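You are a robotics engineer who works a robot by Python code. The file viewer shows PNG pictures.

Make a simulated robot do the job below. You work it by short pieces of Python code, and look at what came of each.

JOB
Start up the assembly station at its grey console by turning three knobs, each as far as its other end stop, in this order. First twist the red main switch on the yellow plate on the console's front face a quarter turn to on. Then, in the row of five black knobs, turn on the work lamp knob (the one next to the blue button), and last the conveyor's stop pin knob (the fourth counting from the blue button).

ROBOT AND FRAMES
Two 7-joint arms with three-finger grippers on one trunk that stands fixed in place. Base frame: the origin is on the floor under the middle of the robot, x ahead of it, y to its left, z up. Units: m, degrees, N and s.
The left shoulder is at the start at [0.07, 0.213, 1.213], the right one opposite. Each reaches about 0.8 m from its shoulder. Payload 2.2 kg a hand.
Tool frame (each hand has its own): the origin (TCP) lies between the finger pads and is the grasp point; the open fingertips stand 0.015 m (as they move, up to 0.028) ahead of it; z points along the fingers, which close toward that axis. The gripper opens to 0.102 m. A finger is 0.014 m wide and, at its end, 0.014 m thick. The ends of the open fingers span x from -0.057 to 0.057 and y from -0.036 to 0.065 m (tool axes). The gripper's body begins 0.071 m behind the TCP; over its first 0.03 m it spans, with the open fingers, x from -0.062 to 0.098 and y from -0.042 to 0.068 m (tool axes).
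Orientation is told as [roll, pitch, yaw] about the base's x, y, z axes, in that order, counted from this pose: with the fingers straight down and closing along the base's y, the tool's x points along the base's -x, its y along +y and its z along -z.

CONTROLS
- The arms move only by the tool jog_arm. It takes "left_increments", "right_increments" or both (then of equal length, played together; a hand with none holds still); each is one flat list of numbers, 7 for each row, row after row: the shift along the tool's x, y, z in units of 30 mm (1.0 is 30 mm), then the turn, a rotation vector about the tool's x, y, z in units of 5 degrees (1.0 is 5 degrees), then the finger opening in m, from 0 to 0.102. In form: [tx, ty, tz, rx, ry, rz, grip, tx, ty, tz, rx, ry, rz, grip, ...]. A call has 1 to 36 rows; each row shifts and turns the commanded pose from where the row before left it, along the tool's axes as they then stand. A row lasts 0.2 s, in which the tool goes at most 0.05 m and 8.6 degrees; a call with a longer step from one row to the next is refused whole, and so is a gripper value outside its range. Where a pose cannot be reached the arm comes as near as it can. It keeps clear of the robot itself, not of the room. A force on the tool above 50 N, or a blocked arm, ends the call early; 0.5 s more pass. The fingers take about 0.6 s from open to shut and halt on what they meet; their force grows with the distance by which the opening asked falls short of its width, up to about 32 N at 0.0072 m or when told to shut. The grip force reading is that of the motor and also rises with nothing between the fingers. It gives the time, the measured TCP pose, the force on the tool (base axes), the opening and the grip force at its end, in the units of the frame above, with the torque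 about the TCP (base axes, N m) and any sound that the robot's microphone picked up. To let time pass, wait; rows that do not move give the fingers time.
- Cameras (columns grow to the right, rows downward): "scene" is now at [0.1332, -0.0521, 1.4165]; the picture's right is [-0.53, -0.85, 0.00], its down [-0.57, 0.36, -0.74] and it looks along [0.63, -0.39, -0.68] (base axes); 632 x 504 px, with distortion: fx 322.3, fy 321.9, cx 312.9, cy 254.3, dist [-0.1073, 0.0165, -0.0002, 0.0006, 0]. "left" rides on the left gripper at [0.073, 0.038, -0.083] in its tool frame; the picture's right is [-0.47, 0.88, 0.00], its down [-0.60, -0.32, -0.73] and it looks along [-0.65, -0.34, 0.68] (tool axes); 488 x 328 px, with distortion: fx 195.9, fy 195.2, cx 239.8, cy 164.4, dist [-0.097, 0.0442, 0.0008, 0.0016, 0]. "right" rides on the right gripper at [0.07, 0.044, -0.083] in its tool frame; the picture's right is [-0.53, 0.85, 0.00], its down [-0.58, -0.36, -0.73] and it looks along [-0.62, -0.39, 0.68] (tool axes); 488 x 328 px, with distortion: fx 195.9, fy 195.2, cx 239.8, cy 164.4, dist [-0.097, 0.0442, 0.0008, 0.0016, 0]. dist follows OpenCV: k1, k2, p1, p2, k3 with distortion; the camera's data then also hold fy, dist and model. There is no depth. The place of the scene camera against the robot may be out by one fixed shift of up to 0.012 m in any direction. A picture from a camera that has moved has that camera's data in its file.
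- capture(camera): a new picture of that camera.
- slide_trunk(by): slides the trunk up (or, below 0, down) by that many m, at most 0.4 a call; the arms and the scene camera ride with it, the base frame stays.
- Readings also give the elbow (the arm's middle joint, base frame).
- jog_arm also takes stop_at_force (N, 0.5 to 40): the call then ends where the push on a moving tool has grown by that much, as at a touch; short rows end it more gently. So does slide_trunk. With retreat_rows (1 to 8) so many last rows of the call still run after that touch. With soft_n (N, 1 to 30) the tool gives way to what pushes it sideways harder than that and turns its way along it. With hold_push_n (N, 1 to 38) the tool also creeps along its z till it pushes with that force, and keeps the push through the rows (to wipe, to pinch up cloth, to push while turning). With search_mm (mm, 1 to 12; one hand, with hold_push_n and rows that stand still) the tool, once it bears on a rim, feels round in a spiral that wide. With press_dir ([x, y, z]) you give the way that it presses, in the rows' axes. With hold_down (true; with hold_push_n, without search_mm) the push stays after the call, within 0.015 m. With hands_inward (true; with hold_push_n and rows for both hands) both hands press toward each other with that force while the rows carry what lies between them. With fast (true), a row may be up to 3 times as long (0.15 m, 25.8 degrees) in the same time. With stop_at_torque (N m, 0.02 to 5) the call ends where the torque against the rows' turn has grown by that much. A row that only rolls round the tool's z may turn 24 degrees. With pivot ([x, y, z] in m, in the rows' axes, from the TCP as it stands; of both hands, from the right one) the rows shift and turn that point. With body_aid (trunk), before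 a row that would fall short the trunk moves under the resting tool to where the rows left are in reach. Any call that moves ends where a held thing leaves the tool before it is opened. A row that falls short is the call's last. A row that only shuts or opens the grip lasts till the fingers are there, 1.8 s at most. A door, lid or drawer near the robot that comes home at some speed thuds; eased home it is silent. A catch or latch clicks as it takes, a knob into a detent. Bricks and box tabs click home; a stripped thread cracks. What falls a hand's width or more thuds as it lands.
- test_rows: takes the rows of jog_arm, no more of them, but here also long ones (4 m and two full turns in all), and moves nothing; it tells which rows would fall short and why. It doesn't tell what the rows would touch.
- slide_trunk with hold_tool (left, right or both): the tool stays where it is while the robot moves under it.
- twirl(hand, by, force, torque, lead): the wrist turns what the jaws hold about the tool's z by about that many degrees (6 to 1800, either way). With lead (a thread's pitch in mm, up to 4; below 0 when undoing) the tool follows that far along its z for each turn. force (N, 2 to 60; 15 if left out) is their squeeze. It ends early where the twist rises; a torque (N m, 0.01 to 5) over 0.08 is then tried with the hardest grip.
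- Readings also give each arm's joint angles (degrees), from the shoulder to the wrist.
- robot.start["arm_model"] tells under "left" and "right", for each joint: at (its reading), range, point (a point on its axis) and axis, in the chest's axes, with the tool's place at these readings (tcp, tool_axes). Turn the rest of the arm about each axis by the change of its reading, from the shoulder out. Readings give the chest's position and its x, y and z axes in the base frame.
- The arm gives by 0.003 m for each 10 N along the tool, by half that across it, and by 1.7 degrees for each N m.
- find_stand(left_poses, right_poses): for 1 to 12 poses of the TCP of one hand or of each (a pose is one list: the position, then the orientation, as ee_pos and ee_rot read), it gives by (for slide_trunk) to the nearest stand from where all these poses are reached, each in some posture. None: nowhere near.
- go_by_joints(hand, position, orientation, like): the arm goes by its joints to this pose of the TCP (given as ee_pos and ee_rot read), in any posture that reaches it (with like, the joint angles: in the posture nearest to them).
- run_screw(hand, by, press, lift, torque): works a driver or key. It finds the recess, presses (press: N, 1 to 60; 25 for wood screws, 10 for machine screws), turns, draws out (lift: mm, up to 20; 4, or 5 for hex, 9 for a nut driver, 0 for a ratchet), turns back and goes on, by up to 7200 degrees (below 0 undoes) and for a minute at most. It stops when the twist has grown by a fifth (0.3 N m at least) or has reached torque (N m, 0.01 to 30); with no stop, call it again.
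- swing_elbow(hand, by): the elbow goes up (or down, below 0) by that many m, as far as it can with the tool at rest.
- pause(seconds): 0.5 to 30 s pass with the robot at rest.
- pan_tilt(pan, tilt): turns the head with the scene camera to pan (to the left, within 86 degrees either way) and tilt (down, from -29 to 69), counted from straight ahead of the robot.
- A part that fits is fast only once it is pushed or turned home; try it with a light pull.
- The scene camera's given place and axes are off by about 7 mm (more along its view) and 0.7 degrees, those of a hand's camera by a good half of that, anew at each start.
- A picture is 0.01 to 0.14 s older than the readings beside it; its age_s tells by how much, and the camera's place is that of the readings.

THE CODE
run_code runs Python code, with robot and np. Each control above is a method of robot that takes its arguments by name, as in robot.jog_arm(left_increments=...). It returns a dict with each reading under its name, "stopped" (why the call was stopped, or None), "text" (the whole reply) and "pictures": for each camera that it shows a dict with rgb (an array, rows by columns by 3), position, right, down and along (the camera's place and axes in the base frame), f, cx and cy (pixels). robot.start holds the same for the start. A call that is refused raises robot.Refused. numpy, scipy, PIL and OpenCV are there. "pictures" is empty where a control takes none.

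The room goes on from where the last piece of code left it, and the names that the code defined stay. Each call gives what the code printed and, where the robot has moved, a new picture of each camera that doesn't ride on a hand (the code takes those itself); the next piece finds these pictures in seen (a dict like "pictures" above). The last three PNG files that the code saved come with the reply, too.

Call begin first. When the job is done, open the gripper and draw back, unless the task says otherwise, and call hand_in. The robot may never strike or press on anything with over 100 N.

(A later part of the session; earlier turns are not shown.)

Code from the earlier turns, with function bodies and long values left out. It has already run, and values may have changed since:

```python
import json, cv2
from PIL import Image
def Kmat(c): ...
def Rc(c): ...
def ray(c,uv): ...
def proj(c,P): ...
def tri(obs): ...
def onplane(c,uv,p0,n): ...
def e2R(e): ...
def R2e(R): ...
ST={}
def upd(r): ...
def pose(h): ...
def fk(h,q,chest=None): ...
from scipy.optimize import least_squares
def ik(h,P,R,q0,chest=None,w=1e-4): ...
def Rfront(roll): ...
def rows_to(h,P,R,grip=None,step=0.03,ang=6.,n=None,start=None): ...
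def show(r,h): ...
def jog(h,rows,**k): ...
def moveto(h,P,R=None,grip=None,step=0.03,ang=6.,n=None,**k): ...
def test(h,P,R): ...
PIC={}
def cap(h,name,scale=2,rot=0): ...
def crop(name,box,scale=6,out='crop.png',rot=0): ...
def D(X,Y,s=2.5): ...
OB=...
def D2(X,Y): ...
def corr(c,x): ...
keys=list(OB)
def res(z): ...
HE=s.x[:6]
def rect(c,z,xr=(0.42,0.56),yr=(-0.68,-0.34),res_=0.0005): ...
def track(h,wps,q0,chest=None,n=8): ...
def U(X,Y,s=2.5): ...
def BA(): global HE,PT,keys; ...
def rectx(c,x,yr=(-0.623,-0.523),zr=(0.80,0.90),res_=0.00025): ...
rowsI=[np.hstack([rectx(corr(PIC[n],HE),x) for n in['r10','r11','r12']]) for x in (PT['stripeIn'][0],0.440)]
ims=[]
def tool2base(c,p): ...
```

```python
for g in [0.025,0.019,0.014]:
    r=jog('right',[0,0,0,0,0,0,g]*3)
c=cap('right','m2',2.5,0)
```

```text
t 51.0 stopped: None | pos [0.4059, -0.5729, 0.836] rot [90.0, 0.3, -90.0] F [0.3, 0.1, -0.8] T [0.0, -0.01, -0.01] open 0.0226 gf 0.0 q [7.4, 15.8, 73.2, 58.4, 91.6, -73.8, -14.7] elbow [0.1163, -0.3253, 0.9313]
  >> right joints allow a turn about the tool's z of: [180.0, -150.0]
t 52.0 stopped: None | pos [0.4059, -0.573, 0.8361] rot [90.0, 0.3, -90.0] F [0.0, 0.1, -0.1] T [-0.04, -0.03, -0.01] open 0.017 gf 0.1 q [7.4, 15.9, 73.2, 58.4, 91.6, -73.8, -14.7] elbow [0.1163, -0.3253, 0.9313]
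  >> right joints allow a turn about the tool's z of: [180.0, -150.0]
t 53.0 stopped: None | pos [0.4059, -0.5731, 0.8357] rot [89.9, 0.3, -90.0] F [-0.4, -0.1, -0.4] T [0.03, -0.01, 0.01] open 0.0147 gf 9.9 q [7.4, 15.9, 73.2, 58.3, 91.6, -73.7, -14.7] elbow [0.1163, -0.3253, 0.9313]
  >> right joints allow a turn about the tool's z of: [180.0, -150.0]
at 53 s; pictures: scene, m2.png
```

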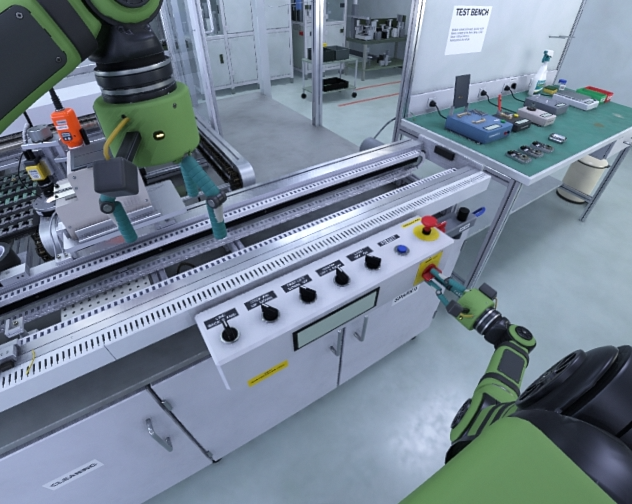

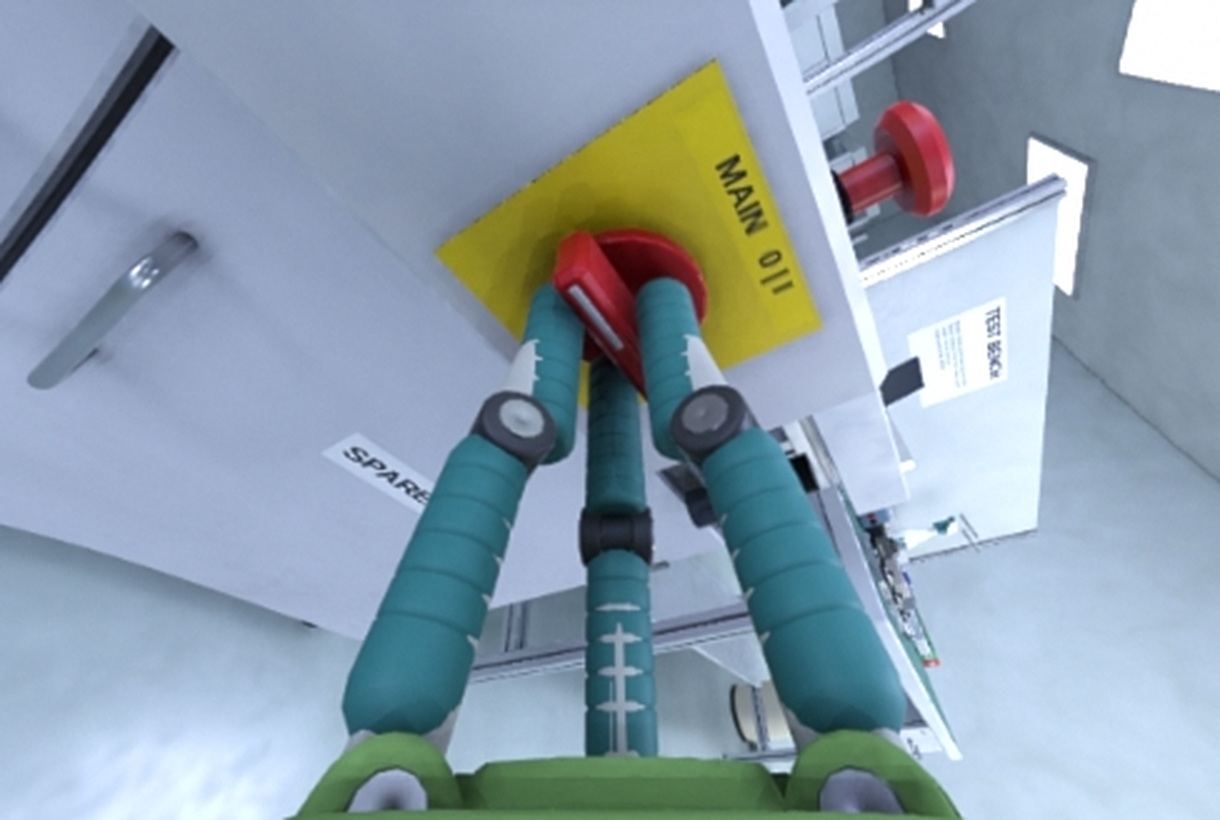

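```python
r=jog('right',[0,0,0,0,0,0,0.0]*3)
AX=np.array([0.42,-0.574,0.840])
def pv(h,AX,axis):
    p,R=pose(h);d=np.array(AX)-p;d=d-np.dot(d,axis)*np.array(axis);v=R.T@d;return [float(v[0]),float(v[1]),0.0]
PV=pv('right',AX,[1,0,0]);print(PV)
for i in range(2):
    r=jog('right',[0,0,0,0,0,0.5,0.0]*4+[0,0,0,0,0,0,0.0]*2,pivot=PV,stop_at_torque=0.6)
    if r['stopped']: break
c=cap('right','m3',2.5,0)
```

```text
t 54.0 stopped: None | pos [0.4059, -0.5731, 0.8357] rot [89.9, 0.3, -90.0] F [0.0, -0.2, 0.4] T [-0.02, 0.03, 0.0] open 0.0139 gf 29.0 q [7.4, 15.9, 73.2, 58.3, 91.6, -73.7, -14.7] elbow [0.1163, -0.3253, 0.9313]
  >> right joints allow a turn about the tool's z of: [180.0, -150.0]
[-0.0008774730185474813, 0.004304646867751752, 0.0]
t 55.5 stopped: None | pos [0.405, -0.5726, 0.836] rot [90.0, 10.1, -90.0] F [-0.4, 0.4, 0.6] T [-0.04, 0.04, 0.0] open 0.0139 gf 29.0 q [7.3, 15.8, 73.1, 58.5, 91.7, -73.6, -4.7] elbow [0.115, -0.3225, 0.9301]
  >> right joints allow a turn about the tool's z of: [170.0, -160.0]
t 56.8 stopped: None | pos [0.405, -0.5721, 0.8364] rot [90.0, 20.2, -90.0] F [0.0, 0.8, 0.5] T [-0.05, -0.02, 0.02] open 0.0139 gf 28.4 q [7.2, 15.6, 72.9, 58.9, 91.8, -73.5, 5.4] elbow [0.1149, -0.3205, 0.9311]
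  >> right joints allow a turn about the tool's z of: [160.0, -170.0]
at 57 s; pictures: scene, m3.png
```

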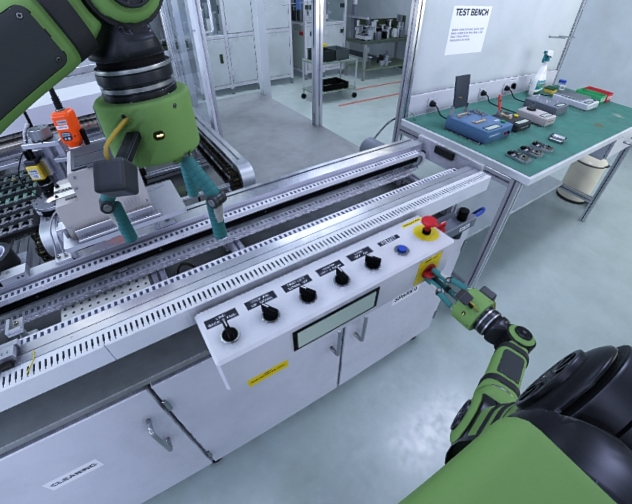

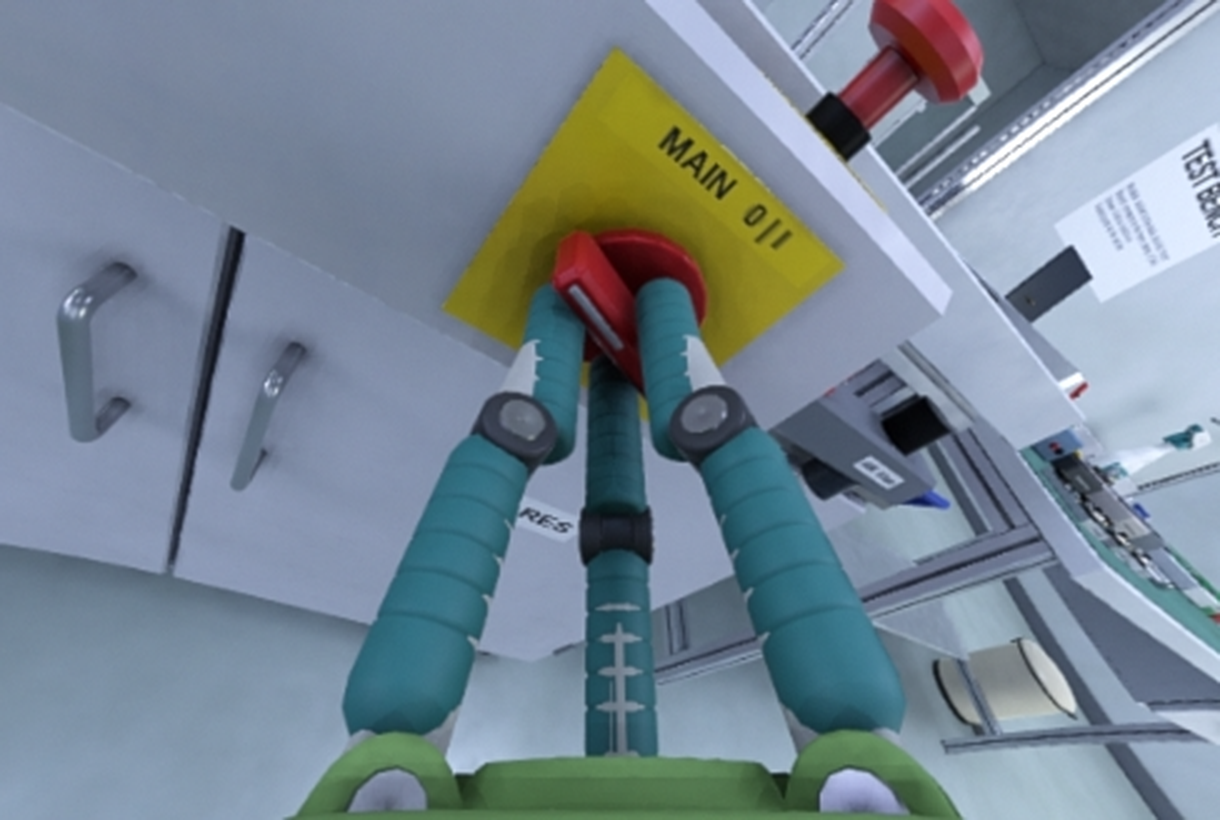

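```python
for n in (7,6):
    r=jog('right',[0,0,0,0,0,1.0,0.0]*n+[0,0,0,0,0,0,0.0]*2,pivot=PV,stop_at_torque=0.3)
    if r['stopped']: break
if not r['stopped']:
    for i in range(6):
        r=jog('right',[0,0,0,0,0,0.2,0.0]*2+[0,0,0,0,0,0,0.0]*3,pivot=PV,stop_at_torque=0.25)
        if r['stopped'] or r['right_ft_torque'][0]<-0.2: break
c=cap('right','m4',2.5,0)
```

```text
t 58.8 stopped: None | pos [0.404, -0.5697, 0.8389] rot [89.9, 55.0, -90.0] F [0.0, -3.6, 1.7] T [-0.02, -0.09, 0.02] open 0.0139 gf 28.8 q [6.7, 15.2, 72.4, 60.2, 92.1, -73.1, 41.1] elbow [0.1117, -0.3192, 0.9304]
  >> right joints allow a turn about the tool's z of: [130.0, -210.0]
t 60.5 stopped: None | pos [0.4063, -0.5711, 0.8415] rot [89.6, 85.1, -90.5] F [1.6, -4.1, 0.4] T [0.04, -0.07, 0.01] open 0.0139 gf 28.5 q [6.3, 15.1, 72.0, 61.1, 92.5, -72.7, 71.8] elbow [0.1076, -0.3184, 0.9296]
  >> right joints allow a turn about the tool's z of: [100.0, -240.0]
t 61.5 stopped: None | pos [0.4063, -0.5711, 0.8417] rot [88.3, 87.5, -91.9] F [1.0, -3.0, -0.4] T [0.01, -0.14, 0.04] open 0.0139 gf 29.1 q [6.3, 15.0, 71.9, 61.3, 92.5, -72.5, 74.3] elbow [0.1076, -0.3184, 0.9296]
  >> right joints allow a turn about the tool's z of: [90.0, -240.0]
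t 62.6 stopped: None | pos [0.4063, -0.5712, 0.8418] rot [82.1, 89.4, -97.9] F [1.5, -4.2, 0.3] T [-0.03, 0.06, 0.04] open 0.0139 gf 28.2 q [6.3, 15.0, 71.9, 61.3, 92.5, -72.5, 76.2] elbow [0.1096, -0.316, 0.9324]
  >> right joints allow a turn about the tool's z of: [90.0, -240.0]
  >> heard: click
t 63.7 stopped: stopped in row 4 (right hand): the torque grew by the amount asked; the commanded pose is now the measured one | pos [0.4063, -0.5712, 0.8419] rot [-73.0, 89.8, 106.7] F [0.1, -1.6, 1.5] T [-0.09, 0.01, -0.03] open 0.0139 gf 28.0 q [6.3, 15.0, 71.9, 61.2, 92.5, -72.4, 77.0] elbow [0.1133, -0.3197, 0.9335]
  >> right joints allow a turn about the tool's z of: [90.0, -240.0]
  >> stopped in row 4 (right hand): the torque grew by the amount asked; the commanded pose is now the measured one
at 64 s; pictures: scene, m4.png
```

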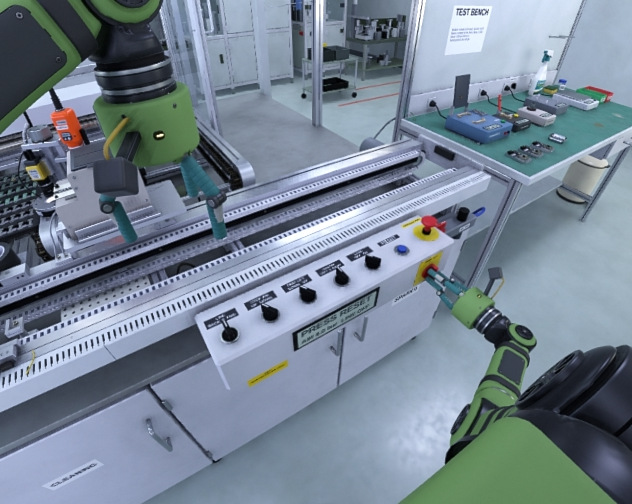

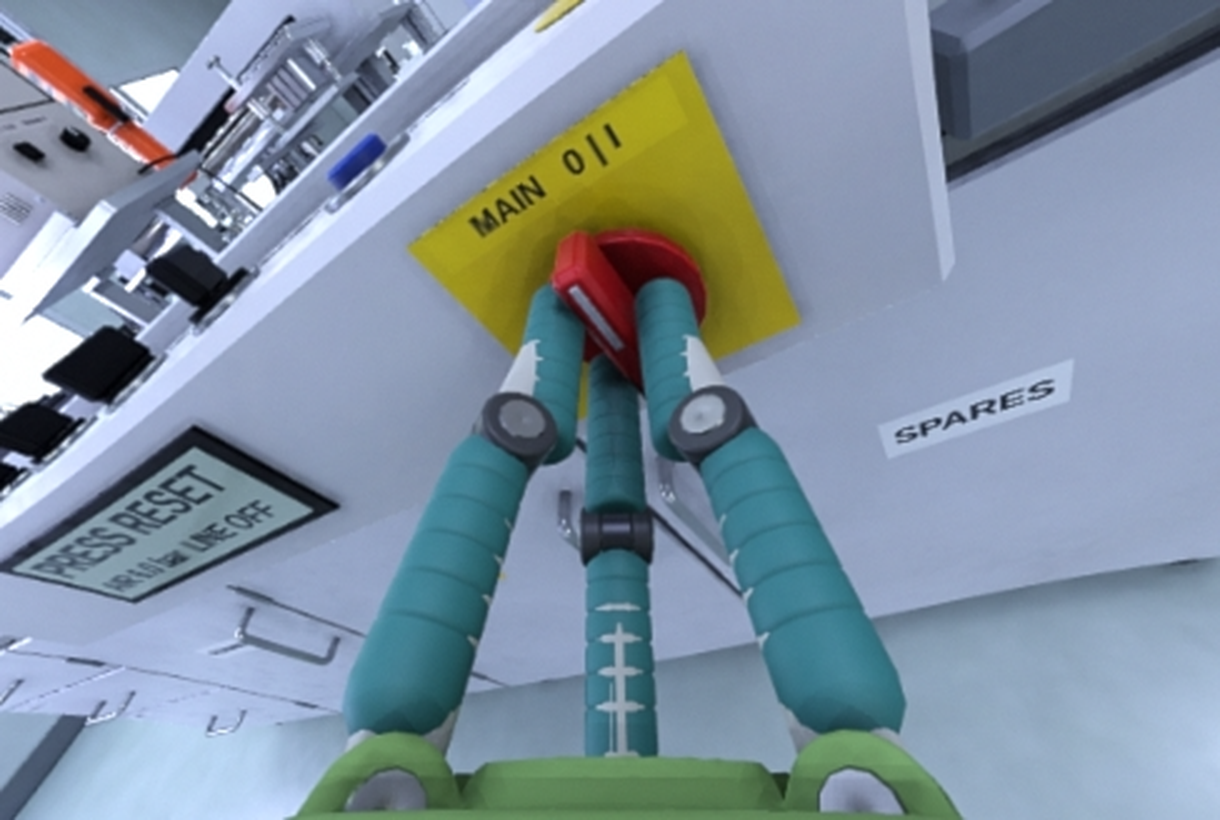

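```python
r=jog('right',[0,0,0,0,0,0,0.04]*3)
p,R=pose('right')
r=moveto('right',p+[-0.05,0,0],R,step=0.012)
c=cap('right','m5',2.5,0)
Image.fromarray(rectx(corr(c,HE),0.4167)).resize((800,800)).save('rect.png')
```

```text
t 64.7 stopped: None | pos [0.4049, -0.5712, 0.8425] rot [-77.7, 89.7, 102.1] F [0.8, -0.5, -0.5] T [0.01, 0.04, 0.02] open 0.0379 gf 0.0 q [6.3, 15.0, 71.9, 61.4, 92.5, -72.4, 77.2] elbow [0.1133, -0.3197, 0.9335]
  >> right joints allow a turn about the tool's z of: [90.0, -240.0]
t 66.2 stopped: None | pos [0.3556, -0.5711, 0.8433] rot [-70.1, 89.8, 109.4] F [0.3, 0.3, 0.0] T [0.01, 0.03, -0.01] open 0.0379 gf 0.0 q [0.6, 13.3, 75.5, 65.6, 95.5, -76.4, 78.6] elbow [0.0801, -0.3105, 0.925]
  >> right joints allow a turn about the tool's z of: [90.0, -250.0]
at 66 s; pictures: scene, m5.png, rect.png
```

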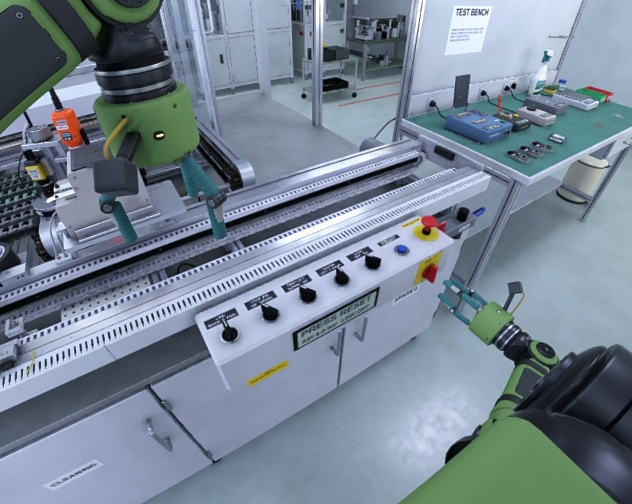

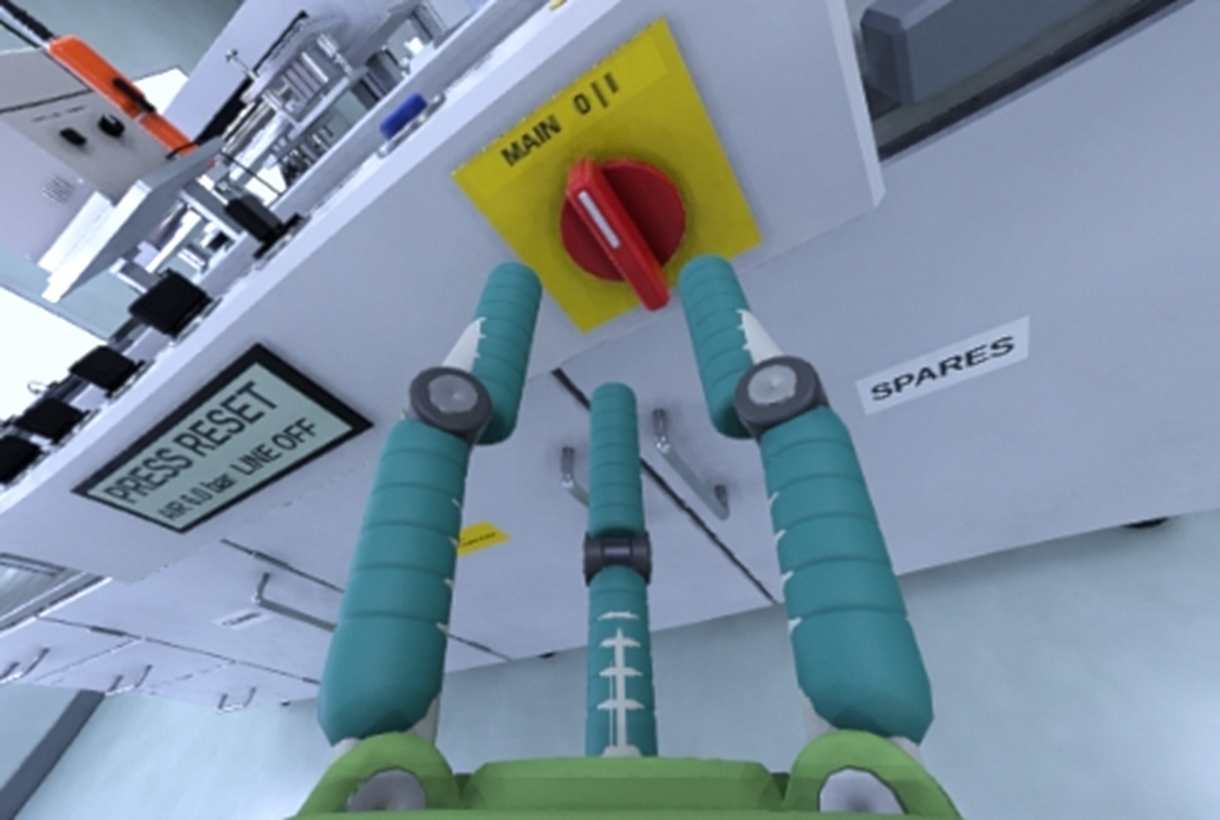

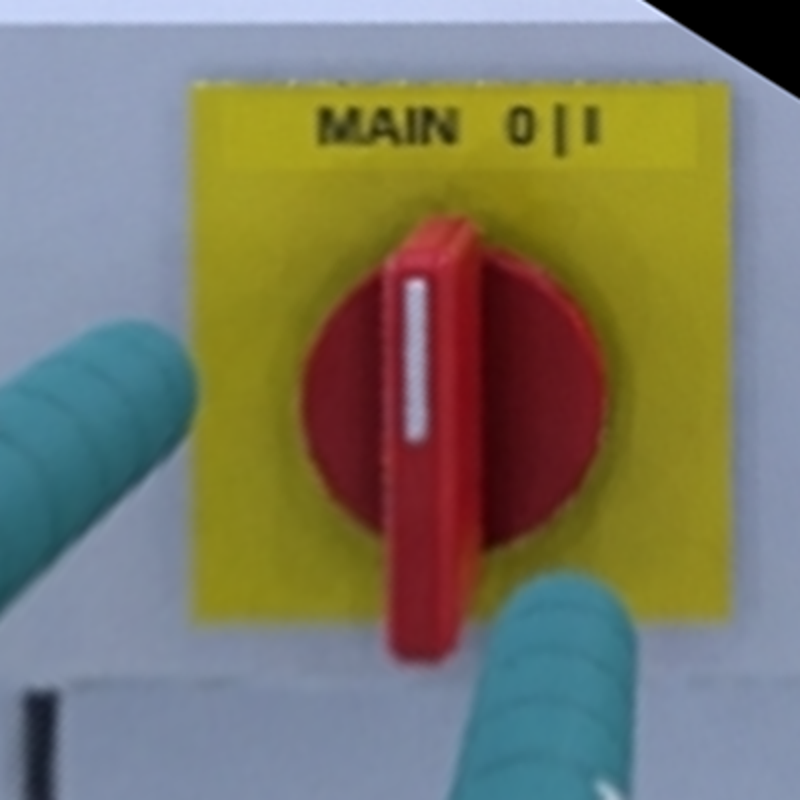

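```python
r=moveto('right',[0.28,-0.573,0.88],Rfront(90))
r=upd(robot.go_by_joints(hand='right',position=[0.27,-0.58,1.05],orientation=[0,0,90],like=[94.2,14,83.8,99.4,85.6,94.6,-23.6]));show(r,'right')
r=moveto('right',[0.488,-0.424,1.05],e2R([0,0,30]))
r=moveto('right',[0.488,-0.424,0.995],e2R([0,0,30]));c=cap('right','r13',2.5,180)
r=moveto('right',[0.488,-0.424,0.995],e2R([0,0,-30]));c=cap('right','r14',2.5,180)
r=moveto('right',[0.488,-0.424,0.995],e2R([0,0,120]));c=cap('right','r15',2.5,180)
```

```text
t 70.1 stopped: None | pos [0.2806, -0.5727, 0.8797] rot [89.8, 0.1, -89.8] F [0.4, -0.1, 0.1] T [-0.01, 0.0, -0.01] open 0.0379 gf 0.1 q [-6.6, 10.9, 83.2, 76.6, 98.1, -83.9, -3.1] elbow [0.0385, -0.2984, 0.9239]
  >> right joints allow a turn about the tool's z of: [180.0, -160.0]
t 77.5 stopped: None | pos [0.2704, -0.5803, 1.0497] rot [0.0, 0.2, 89.9] F [0.5, -0.1, -0.4] T [0.0, 0.03, -0.02] open 0.0379 gf 0.0 q [93.5, 14.0, 83.7, 99.3, 85.8, 94.6, -23.7] elbow [0.3556, -0.3131, 1.2392]
t 80.2 stopped: None | pos [0.4872, -0.4233, 1.0516] rot [0.3, -0.2, 30.0] F [-0.9, 0.3, -1.0] T [0.01, 0.01, 0.01] open 0.0379 gf 0.0 q [91.7, -13.0, 83.4, 83.9, 89.2, 97.5, 79.0] elbow [0.3705, -0.1751, 1.232]
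  >> right joints allow a turn about the tool's z of: [90.0, -250.0]
t 81.1 stopped: None | pos [0.4887, -0.4239, 0.9951] rot [0.0, 0.2, 30.0] F [0.2, 0.5, 0.2] T [-0.01, 0.03, 0.02] open 0.0379 gf 0.1 q [86.4, -13.4, 86.7, 84.1, 93.5, 92.2, 79.5] elbow [0.371, -0.1702, 1.1969]
  >> right joints allow a turn about the tool's z of: [90.0, -250.0]
t 83.9 stopped: None | pos [0.4868, -0.4245, 0.9949] rot [-0.1, -0.1, -30.0] F [-0.1, 0.2, 0.2] T [0.03, 0.02, -0.03] open 0.0379 gf 0.0 q [87.1, -13.7, 87.7, 85.0, 93.1, 91.3, 138.8] elbow [0.3689, -0.1715, 1.2039]
  >> right joints allow a turn about the tool's z of: [30.0, -310.0]
t 89.6 stopped: None | pos [0.4871, -0.4245, 0.9948] rot [0.1, -0.2, 120.3] F [0.4, 0.0, 0.3] T [-0.02, -0.01, -0.02] open 0.0379 gf 0.0 q [84.9, -13.3, 84.7, 84.5, 95.2, 93.8, -11.0] elbow [0.3679, -0.1724, 1.1929]
  >> right joints allow a turn about the tool's z of: [180.0, -160.0]
at 90 s; pictures: scene, r13.png, r14.png, r15.png
```

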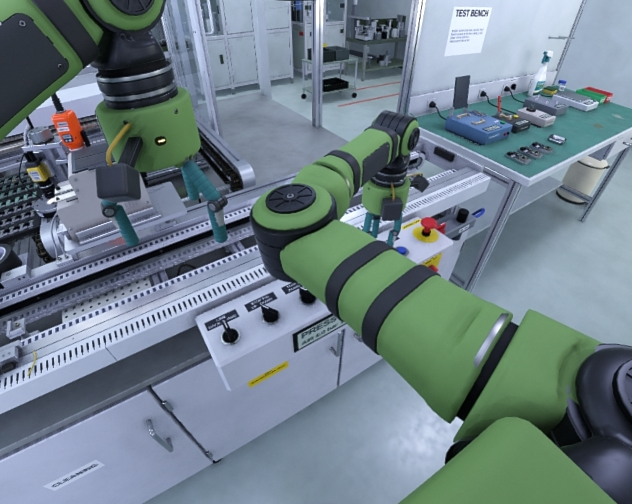

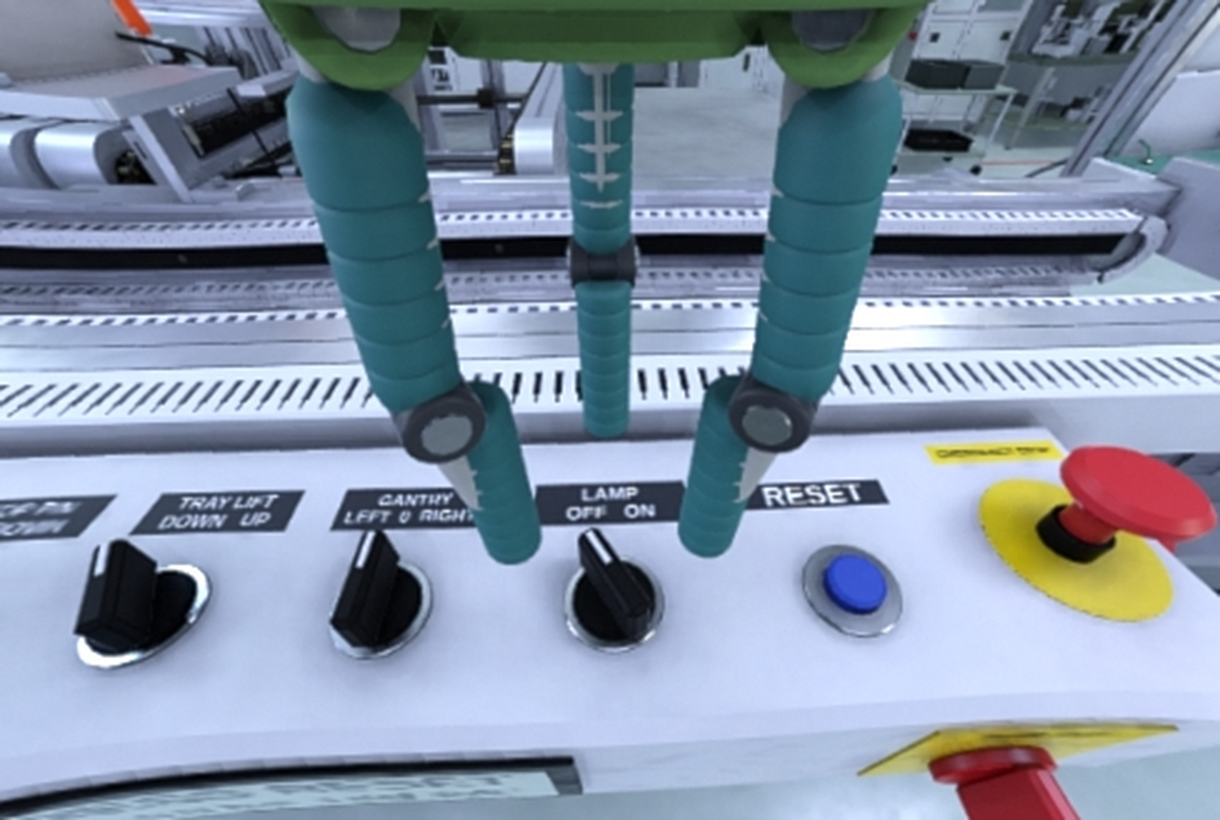

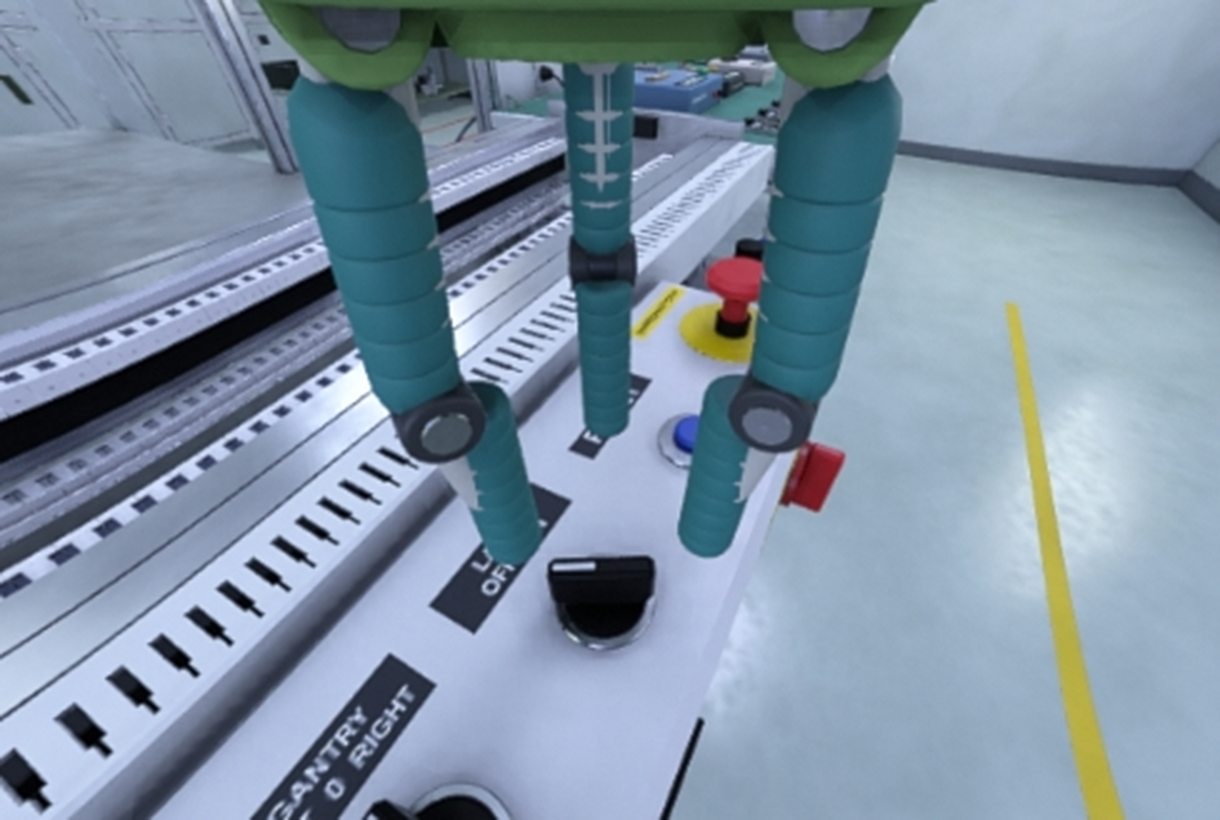

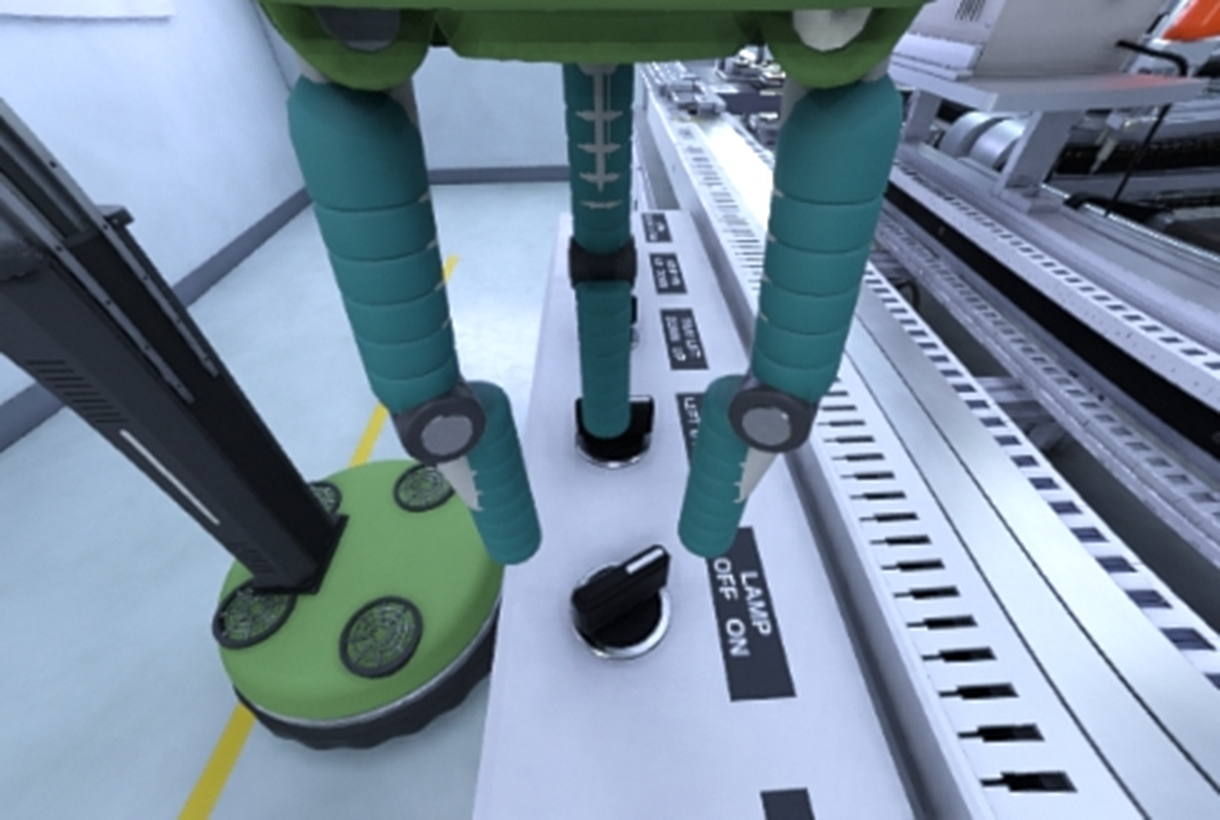

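```python
OB['lampring'].update(r13=D(613,604),r14=D(604,604),r15=D(622,611))
OB['lsOut']={'r13':D(589,534),'r14':D(552,567),'r15':D(661,550)}
OB['lsIn']={'r13':D(607,563),'r14':D(595,565),'r15':D(628,570)}
OB['lamplabBL'].update(r14=D(474,633))
OB['lamplabTL'].update(r14=D(430,605),r15=D(751,527))
OB['lamplabTR'].update(r15=D(795,696),r13=D(682,481))
OB['lamplabBR'].update(r15=D(730,700),r14=D(572,501))
OB['blue'].update(r13=D(856,581))
BA()
def rz(name,z,cx,cy,h=0.03): 
    im=rect(corr(PIC[name],HE),z,(cx-h,cx+h),(cy-h,cy+h),0.00015)[:400,:400].copy()
    im=(255*(im/255.)**0.6).astype(np.uint8)
    cv2.drawMarker(im,(200,200),(255,0,0),cv2.MARKER_CROSS,14,1);return im
zt=PT['lsIn'][2]
Image.fromarray(np.vstack([np.hstack([rz(n,z,0.488,-0.424) for n in['r13','r14','r15']]) for z in (zt,0.902)])).save('rect.png')
```

```text
0.5455541687051855 [-0.0026 -0.0006  0.0059] [ 0.0518  0.0063 -0.1494]
blue [ 0.4885 -0.5136  0.9075]
plateTL [ 0.444  -0.5344  0.8845]
plateTR [ 0.4437 -0.6143  0.8849]
plateBL [ 0.443  -0.535   0.8053]
lampring [ 0.4891 -0.4237  0.8995]
lamplabTL [ 0.5436 -0.3914  0.9018]
lamplabBR [ 0.5228 -0.4564  0.901 ]
resetTL [ 0.5401 -0.4803  0.9011]
k4ring [ 0.4884 -0.164   0.8987]
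dispTR [ 0.441  -0.4101  0.8868]
dispBR [ 0.4403 -0.4096  0.817 ]
resetBR [ 0.5267 -0.5461  0.9006]
lamplabBL [ 0.5232 -0.3914  0.9016]
lamplabTR [ 0.5439 -0.4565  0.901 ]
plateBR [ 0.4432 -0.6143  0.8055]
stripeOut [ 0.4168 -0.5504  0.84  ]
stripeIn [ 0.4166 -0.5696  0.8403]
lsOut [ 0.5026 -0.4162  0.9269]
lsIn [ 0.4912 -0.4228  0.9266]
at 90 s; pictures: rect.png
```

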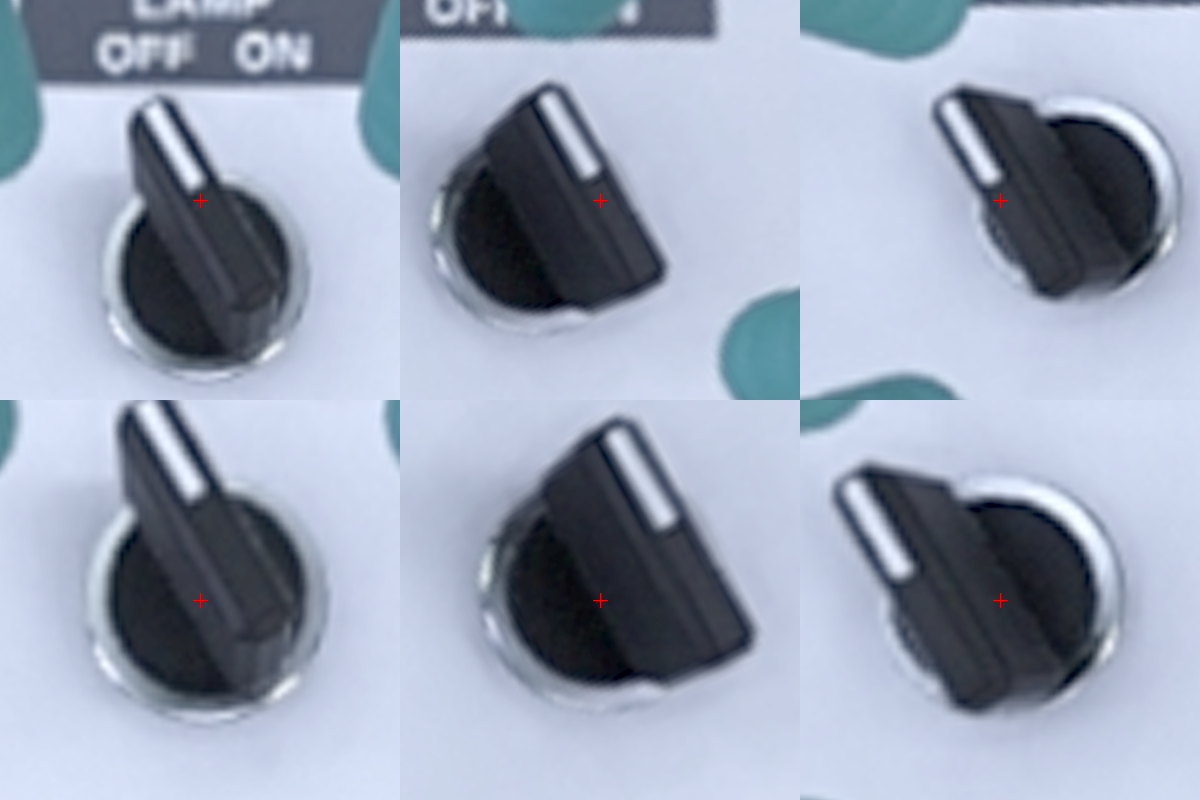

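```python
K1=np.array([0.4887,-0.4243,0.92]);Rk=e2R([0,0,30])
G=K1-0.004*Rk[:,1]
r=moveto('right',[G[0],G[1],0.995],Rk)
r=moveto('right',[G[0],G[1],0.965],Rk,step=0.01)
r=moveto('right',[G[0],G[1],0.9385],Rk,step=0.004,stop_at_force=5)
c=cap('right','k1a',2.5,180)
if not r['stopped']:
    for g in [0.025,0.019,0.014]:
        r=jog('right',[0,0,0,0,0,0,g]*3)
c=cap('right','k1b',2.5,180)
```

```text
t 93.4 stopped: None | pos [0.4909, -0.4274, 0.9955] rot [0.1, -0.3, 30.1] F [0.0, -0.4, -0.4] T [-0.01, 0.04, 0.03] open 0.0379 gf 0.0 q [86.4, -12.6, 86.8, 83.3, 93.9, 92.1, 79.6] elbow [0.3681, -0.1754, 1.2013]
  >> right joints allow a turn about the tool's z of: [90.0, -250.0]
t 94.6 stopped: None | pos [0.4913, -0.4285, 0.965] rot [0.1, -0.3, 30.1] F [0.1, 0.0, -0.5] T [0.0, -0.01, 0.04] open 0.0379 gf 0.1 q [83.7, -12.4, 88.6, 82.7, 96.3, 89.3, 79.8] elbow [0.37, -0.1732, 1.1833]
  >> right joints allow a turn about the tool's z of: [90.0, -260.0]
t 96.5 stopped: None | pos [0.4909, -0.4274, 0.9381] rot [-0.2, 0.3, 29.9] F [0.5, 0.1, 0.3] T [0.02, 0.01, 0.02] open 0.0379 gf 0.2 q [81.1, -12.5, 90.0, 81.7, 98.1, 86.6, 80.6] elbow [0.3651, -0.1761, 1.1711]
  >> right joints allow a turn about the tool's z of: [90.0, -260.0]
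t 97.5 stopped: None | pos [0.4909, -0.4274, 0.938] rot [-0.2, 0.3, 29.9] F [0.9, 0.7, -0.8] T [-0.01, -0.01, 0.01] open 0.0228 gf 0.0 q [81.1, -12.5, 90.0, 81.7, 98.1, 86.6, 80.6] elbow [0.3651, -0.1761, 1.1711]
  >> right joints allow a turn about the tool's z of: [90.0, -260.0]
t 98.5 stopped: None | pos [0.4913, -0.4285, 0.9379] rot [-0.3, 0.2, 29.9] F [1.6, -2.9, 0.8] T [-0.05, 0.01, -0.03] open 0.0172 gf 0.6 q [81.1, -12.5, 90.0, 81.7, 98.1, 86.5, 80.6] elbow [0.3651, -0.1761, 1.1711]
  >> right joints allow a turn about the tool's z of: [90.0, -260.0]
t 99.5 stopped: None | pos [0.4915, -0.429, 0.9379] rot [-0.4, 0.1, 29.8] F [2.3, -1.4, 0.5] T [-0.03, 0.02, 0.01] open 0.0146 gf 9.4 q [81.1, -12.5, 90.0, 81.8, 98.2, 86.4, 80.5] elbow [0.3651, -0.1761, 1.1711]
  >> right joints allow a turn about the tool's z of: [90.0, -260.0]
at 100 s; pictures: scene, k1a.png, k1b.png
```

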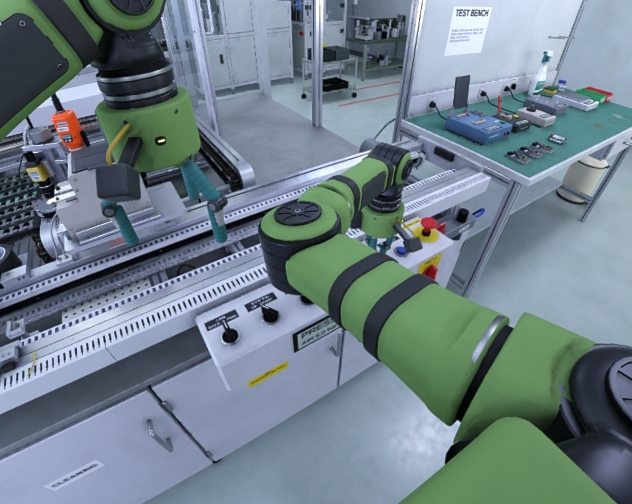

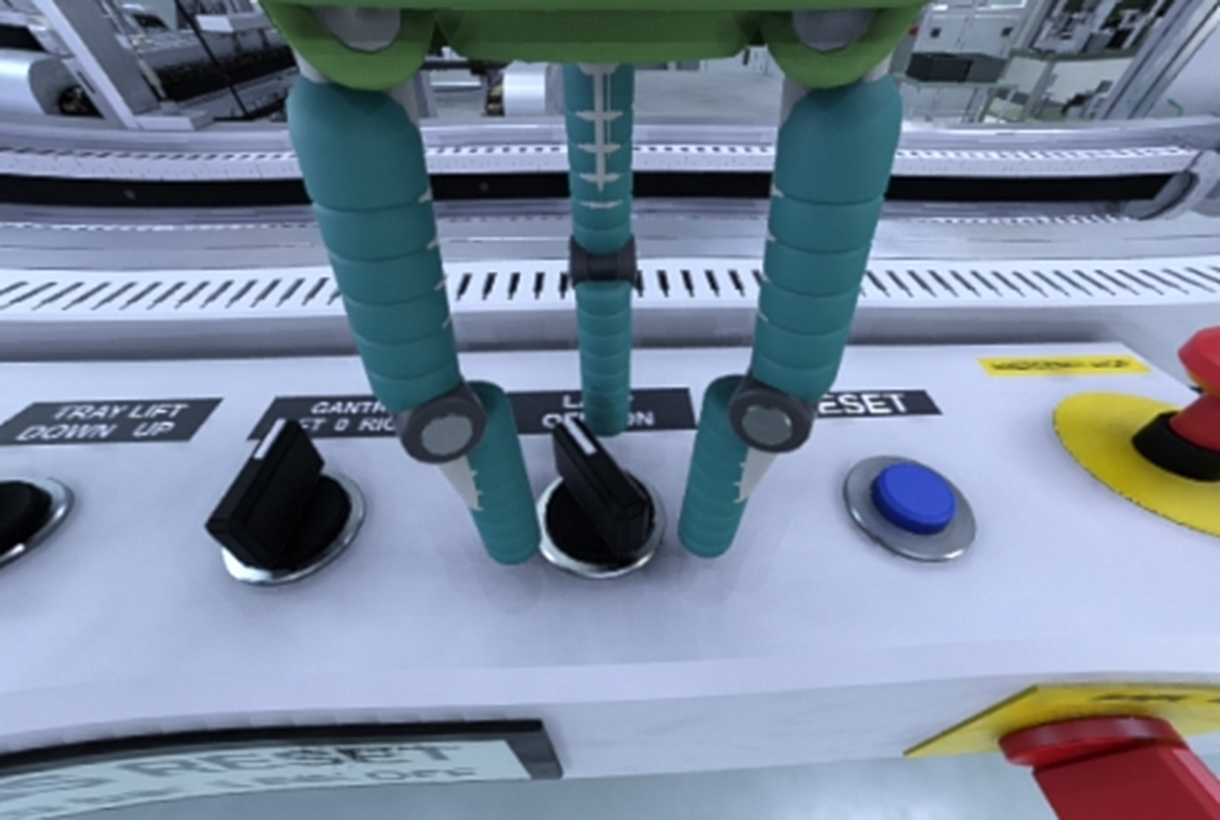

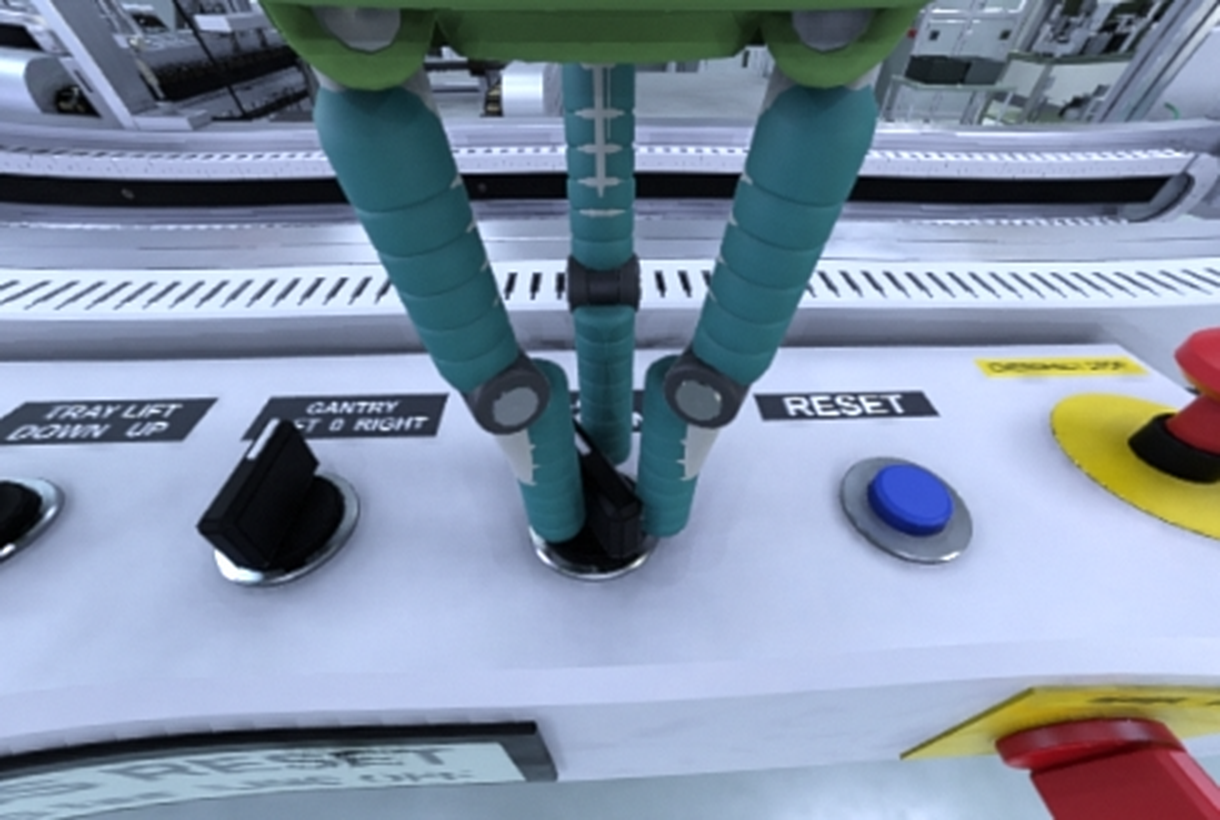

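```python
r=jog('right',[0,-0.0007/0.03,0,0,0,0,0.0]+[0,0,0,0,0,0,0.0]*3)
PV=[0.0005,0.0044,0.0];print(pv('right',K1,[0,0,1]))
for n in (3,4,3):
    r=jog('right',[0,0,0,0,0,1.0,0.0]*n+[0,0,0,0,0,0,0.0]*2,pivot=PV,stop_at_torque=0.25)
    if r['stopped']: break
c=cap('right','k1c',2.5,180)
```

```text
t 100.7 stopped: None | pos [0.4915, -0.429, 0.9379] rot [-0.3, 0.2, 30.0] F [2.5, -1.7, 0.5] T [0.05, 0.04, -0.01] open 0.0146 gf 30.3 q [81.1, -12.5, 90.0, 81.8, 98.2, 86.4, 80.5] elbow [0.3651, -0.1761, 1.1711]
  >> right joints allow a turn about the tool's z of: [90.0, -260.0]
[7.487067445586124e-05, 0.005470245780416035, 0.0]
t 102.0 stopped: None | pos [0.4901, -0.4293, 0.9365] rot [-0.4, 0.2, 14.7] F [0.2, -0.3, -0.3] T [0.03, 0.02, 0.07] open 0.014 gf 30.5 q [81.5, -12.4, 90.6, 81.7, 97.6, 86.1, 95.6] elbow [0.3688, -0.1759, 1.1728]
  >> right joints allow a turn about the tool's z of: [70.0, -270.0]
t 103.3 stopped: None | pos [0.487, -0.4277, 0.9366] rot [-0.3, 0.3, -5.4] F [3.3, 0.2, 0.4] T [0.01, 0.01, 0.0] open 0.014 gf 30.0 q [82.0, -12.3, 91.4, 82.1, 97.0, 85.7, 115.3] elbow [0.3705, -0.1763, 1.1738]
  >> right joints allow a turn about the tool's z of: [50.0, -290.0]
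  >> heard: click
t 104.4 stopped: None | pos [0.487, -0.4285, 0.9383] rot [-0.3, 0.3, -20.3] F [2.5, 0.3, 1.3] T [-0.01, -0.01, -0.02] open 0.014 gf 29.5 q [82.4, -12.4, 92.0, 82.3, 96.6, 85.4, 130.1] elbow [0.3656, -0.1756, 1.1786]
  >> right joints allow a turn about the tool's z of: [40.0, -310.0]
at 104 s; pictures: scene, k1c.png
```

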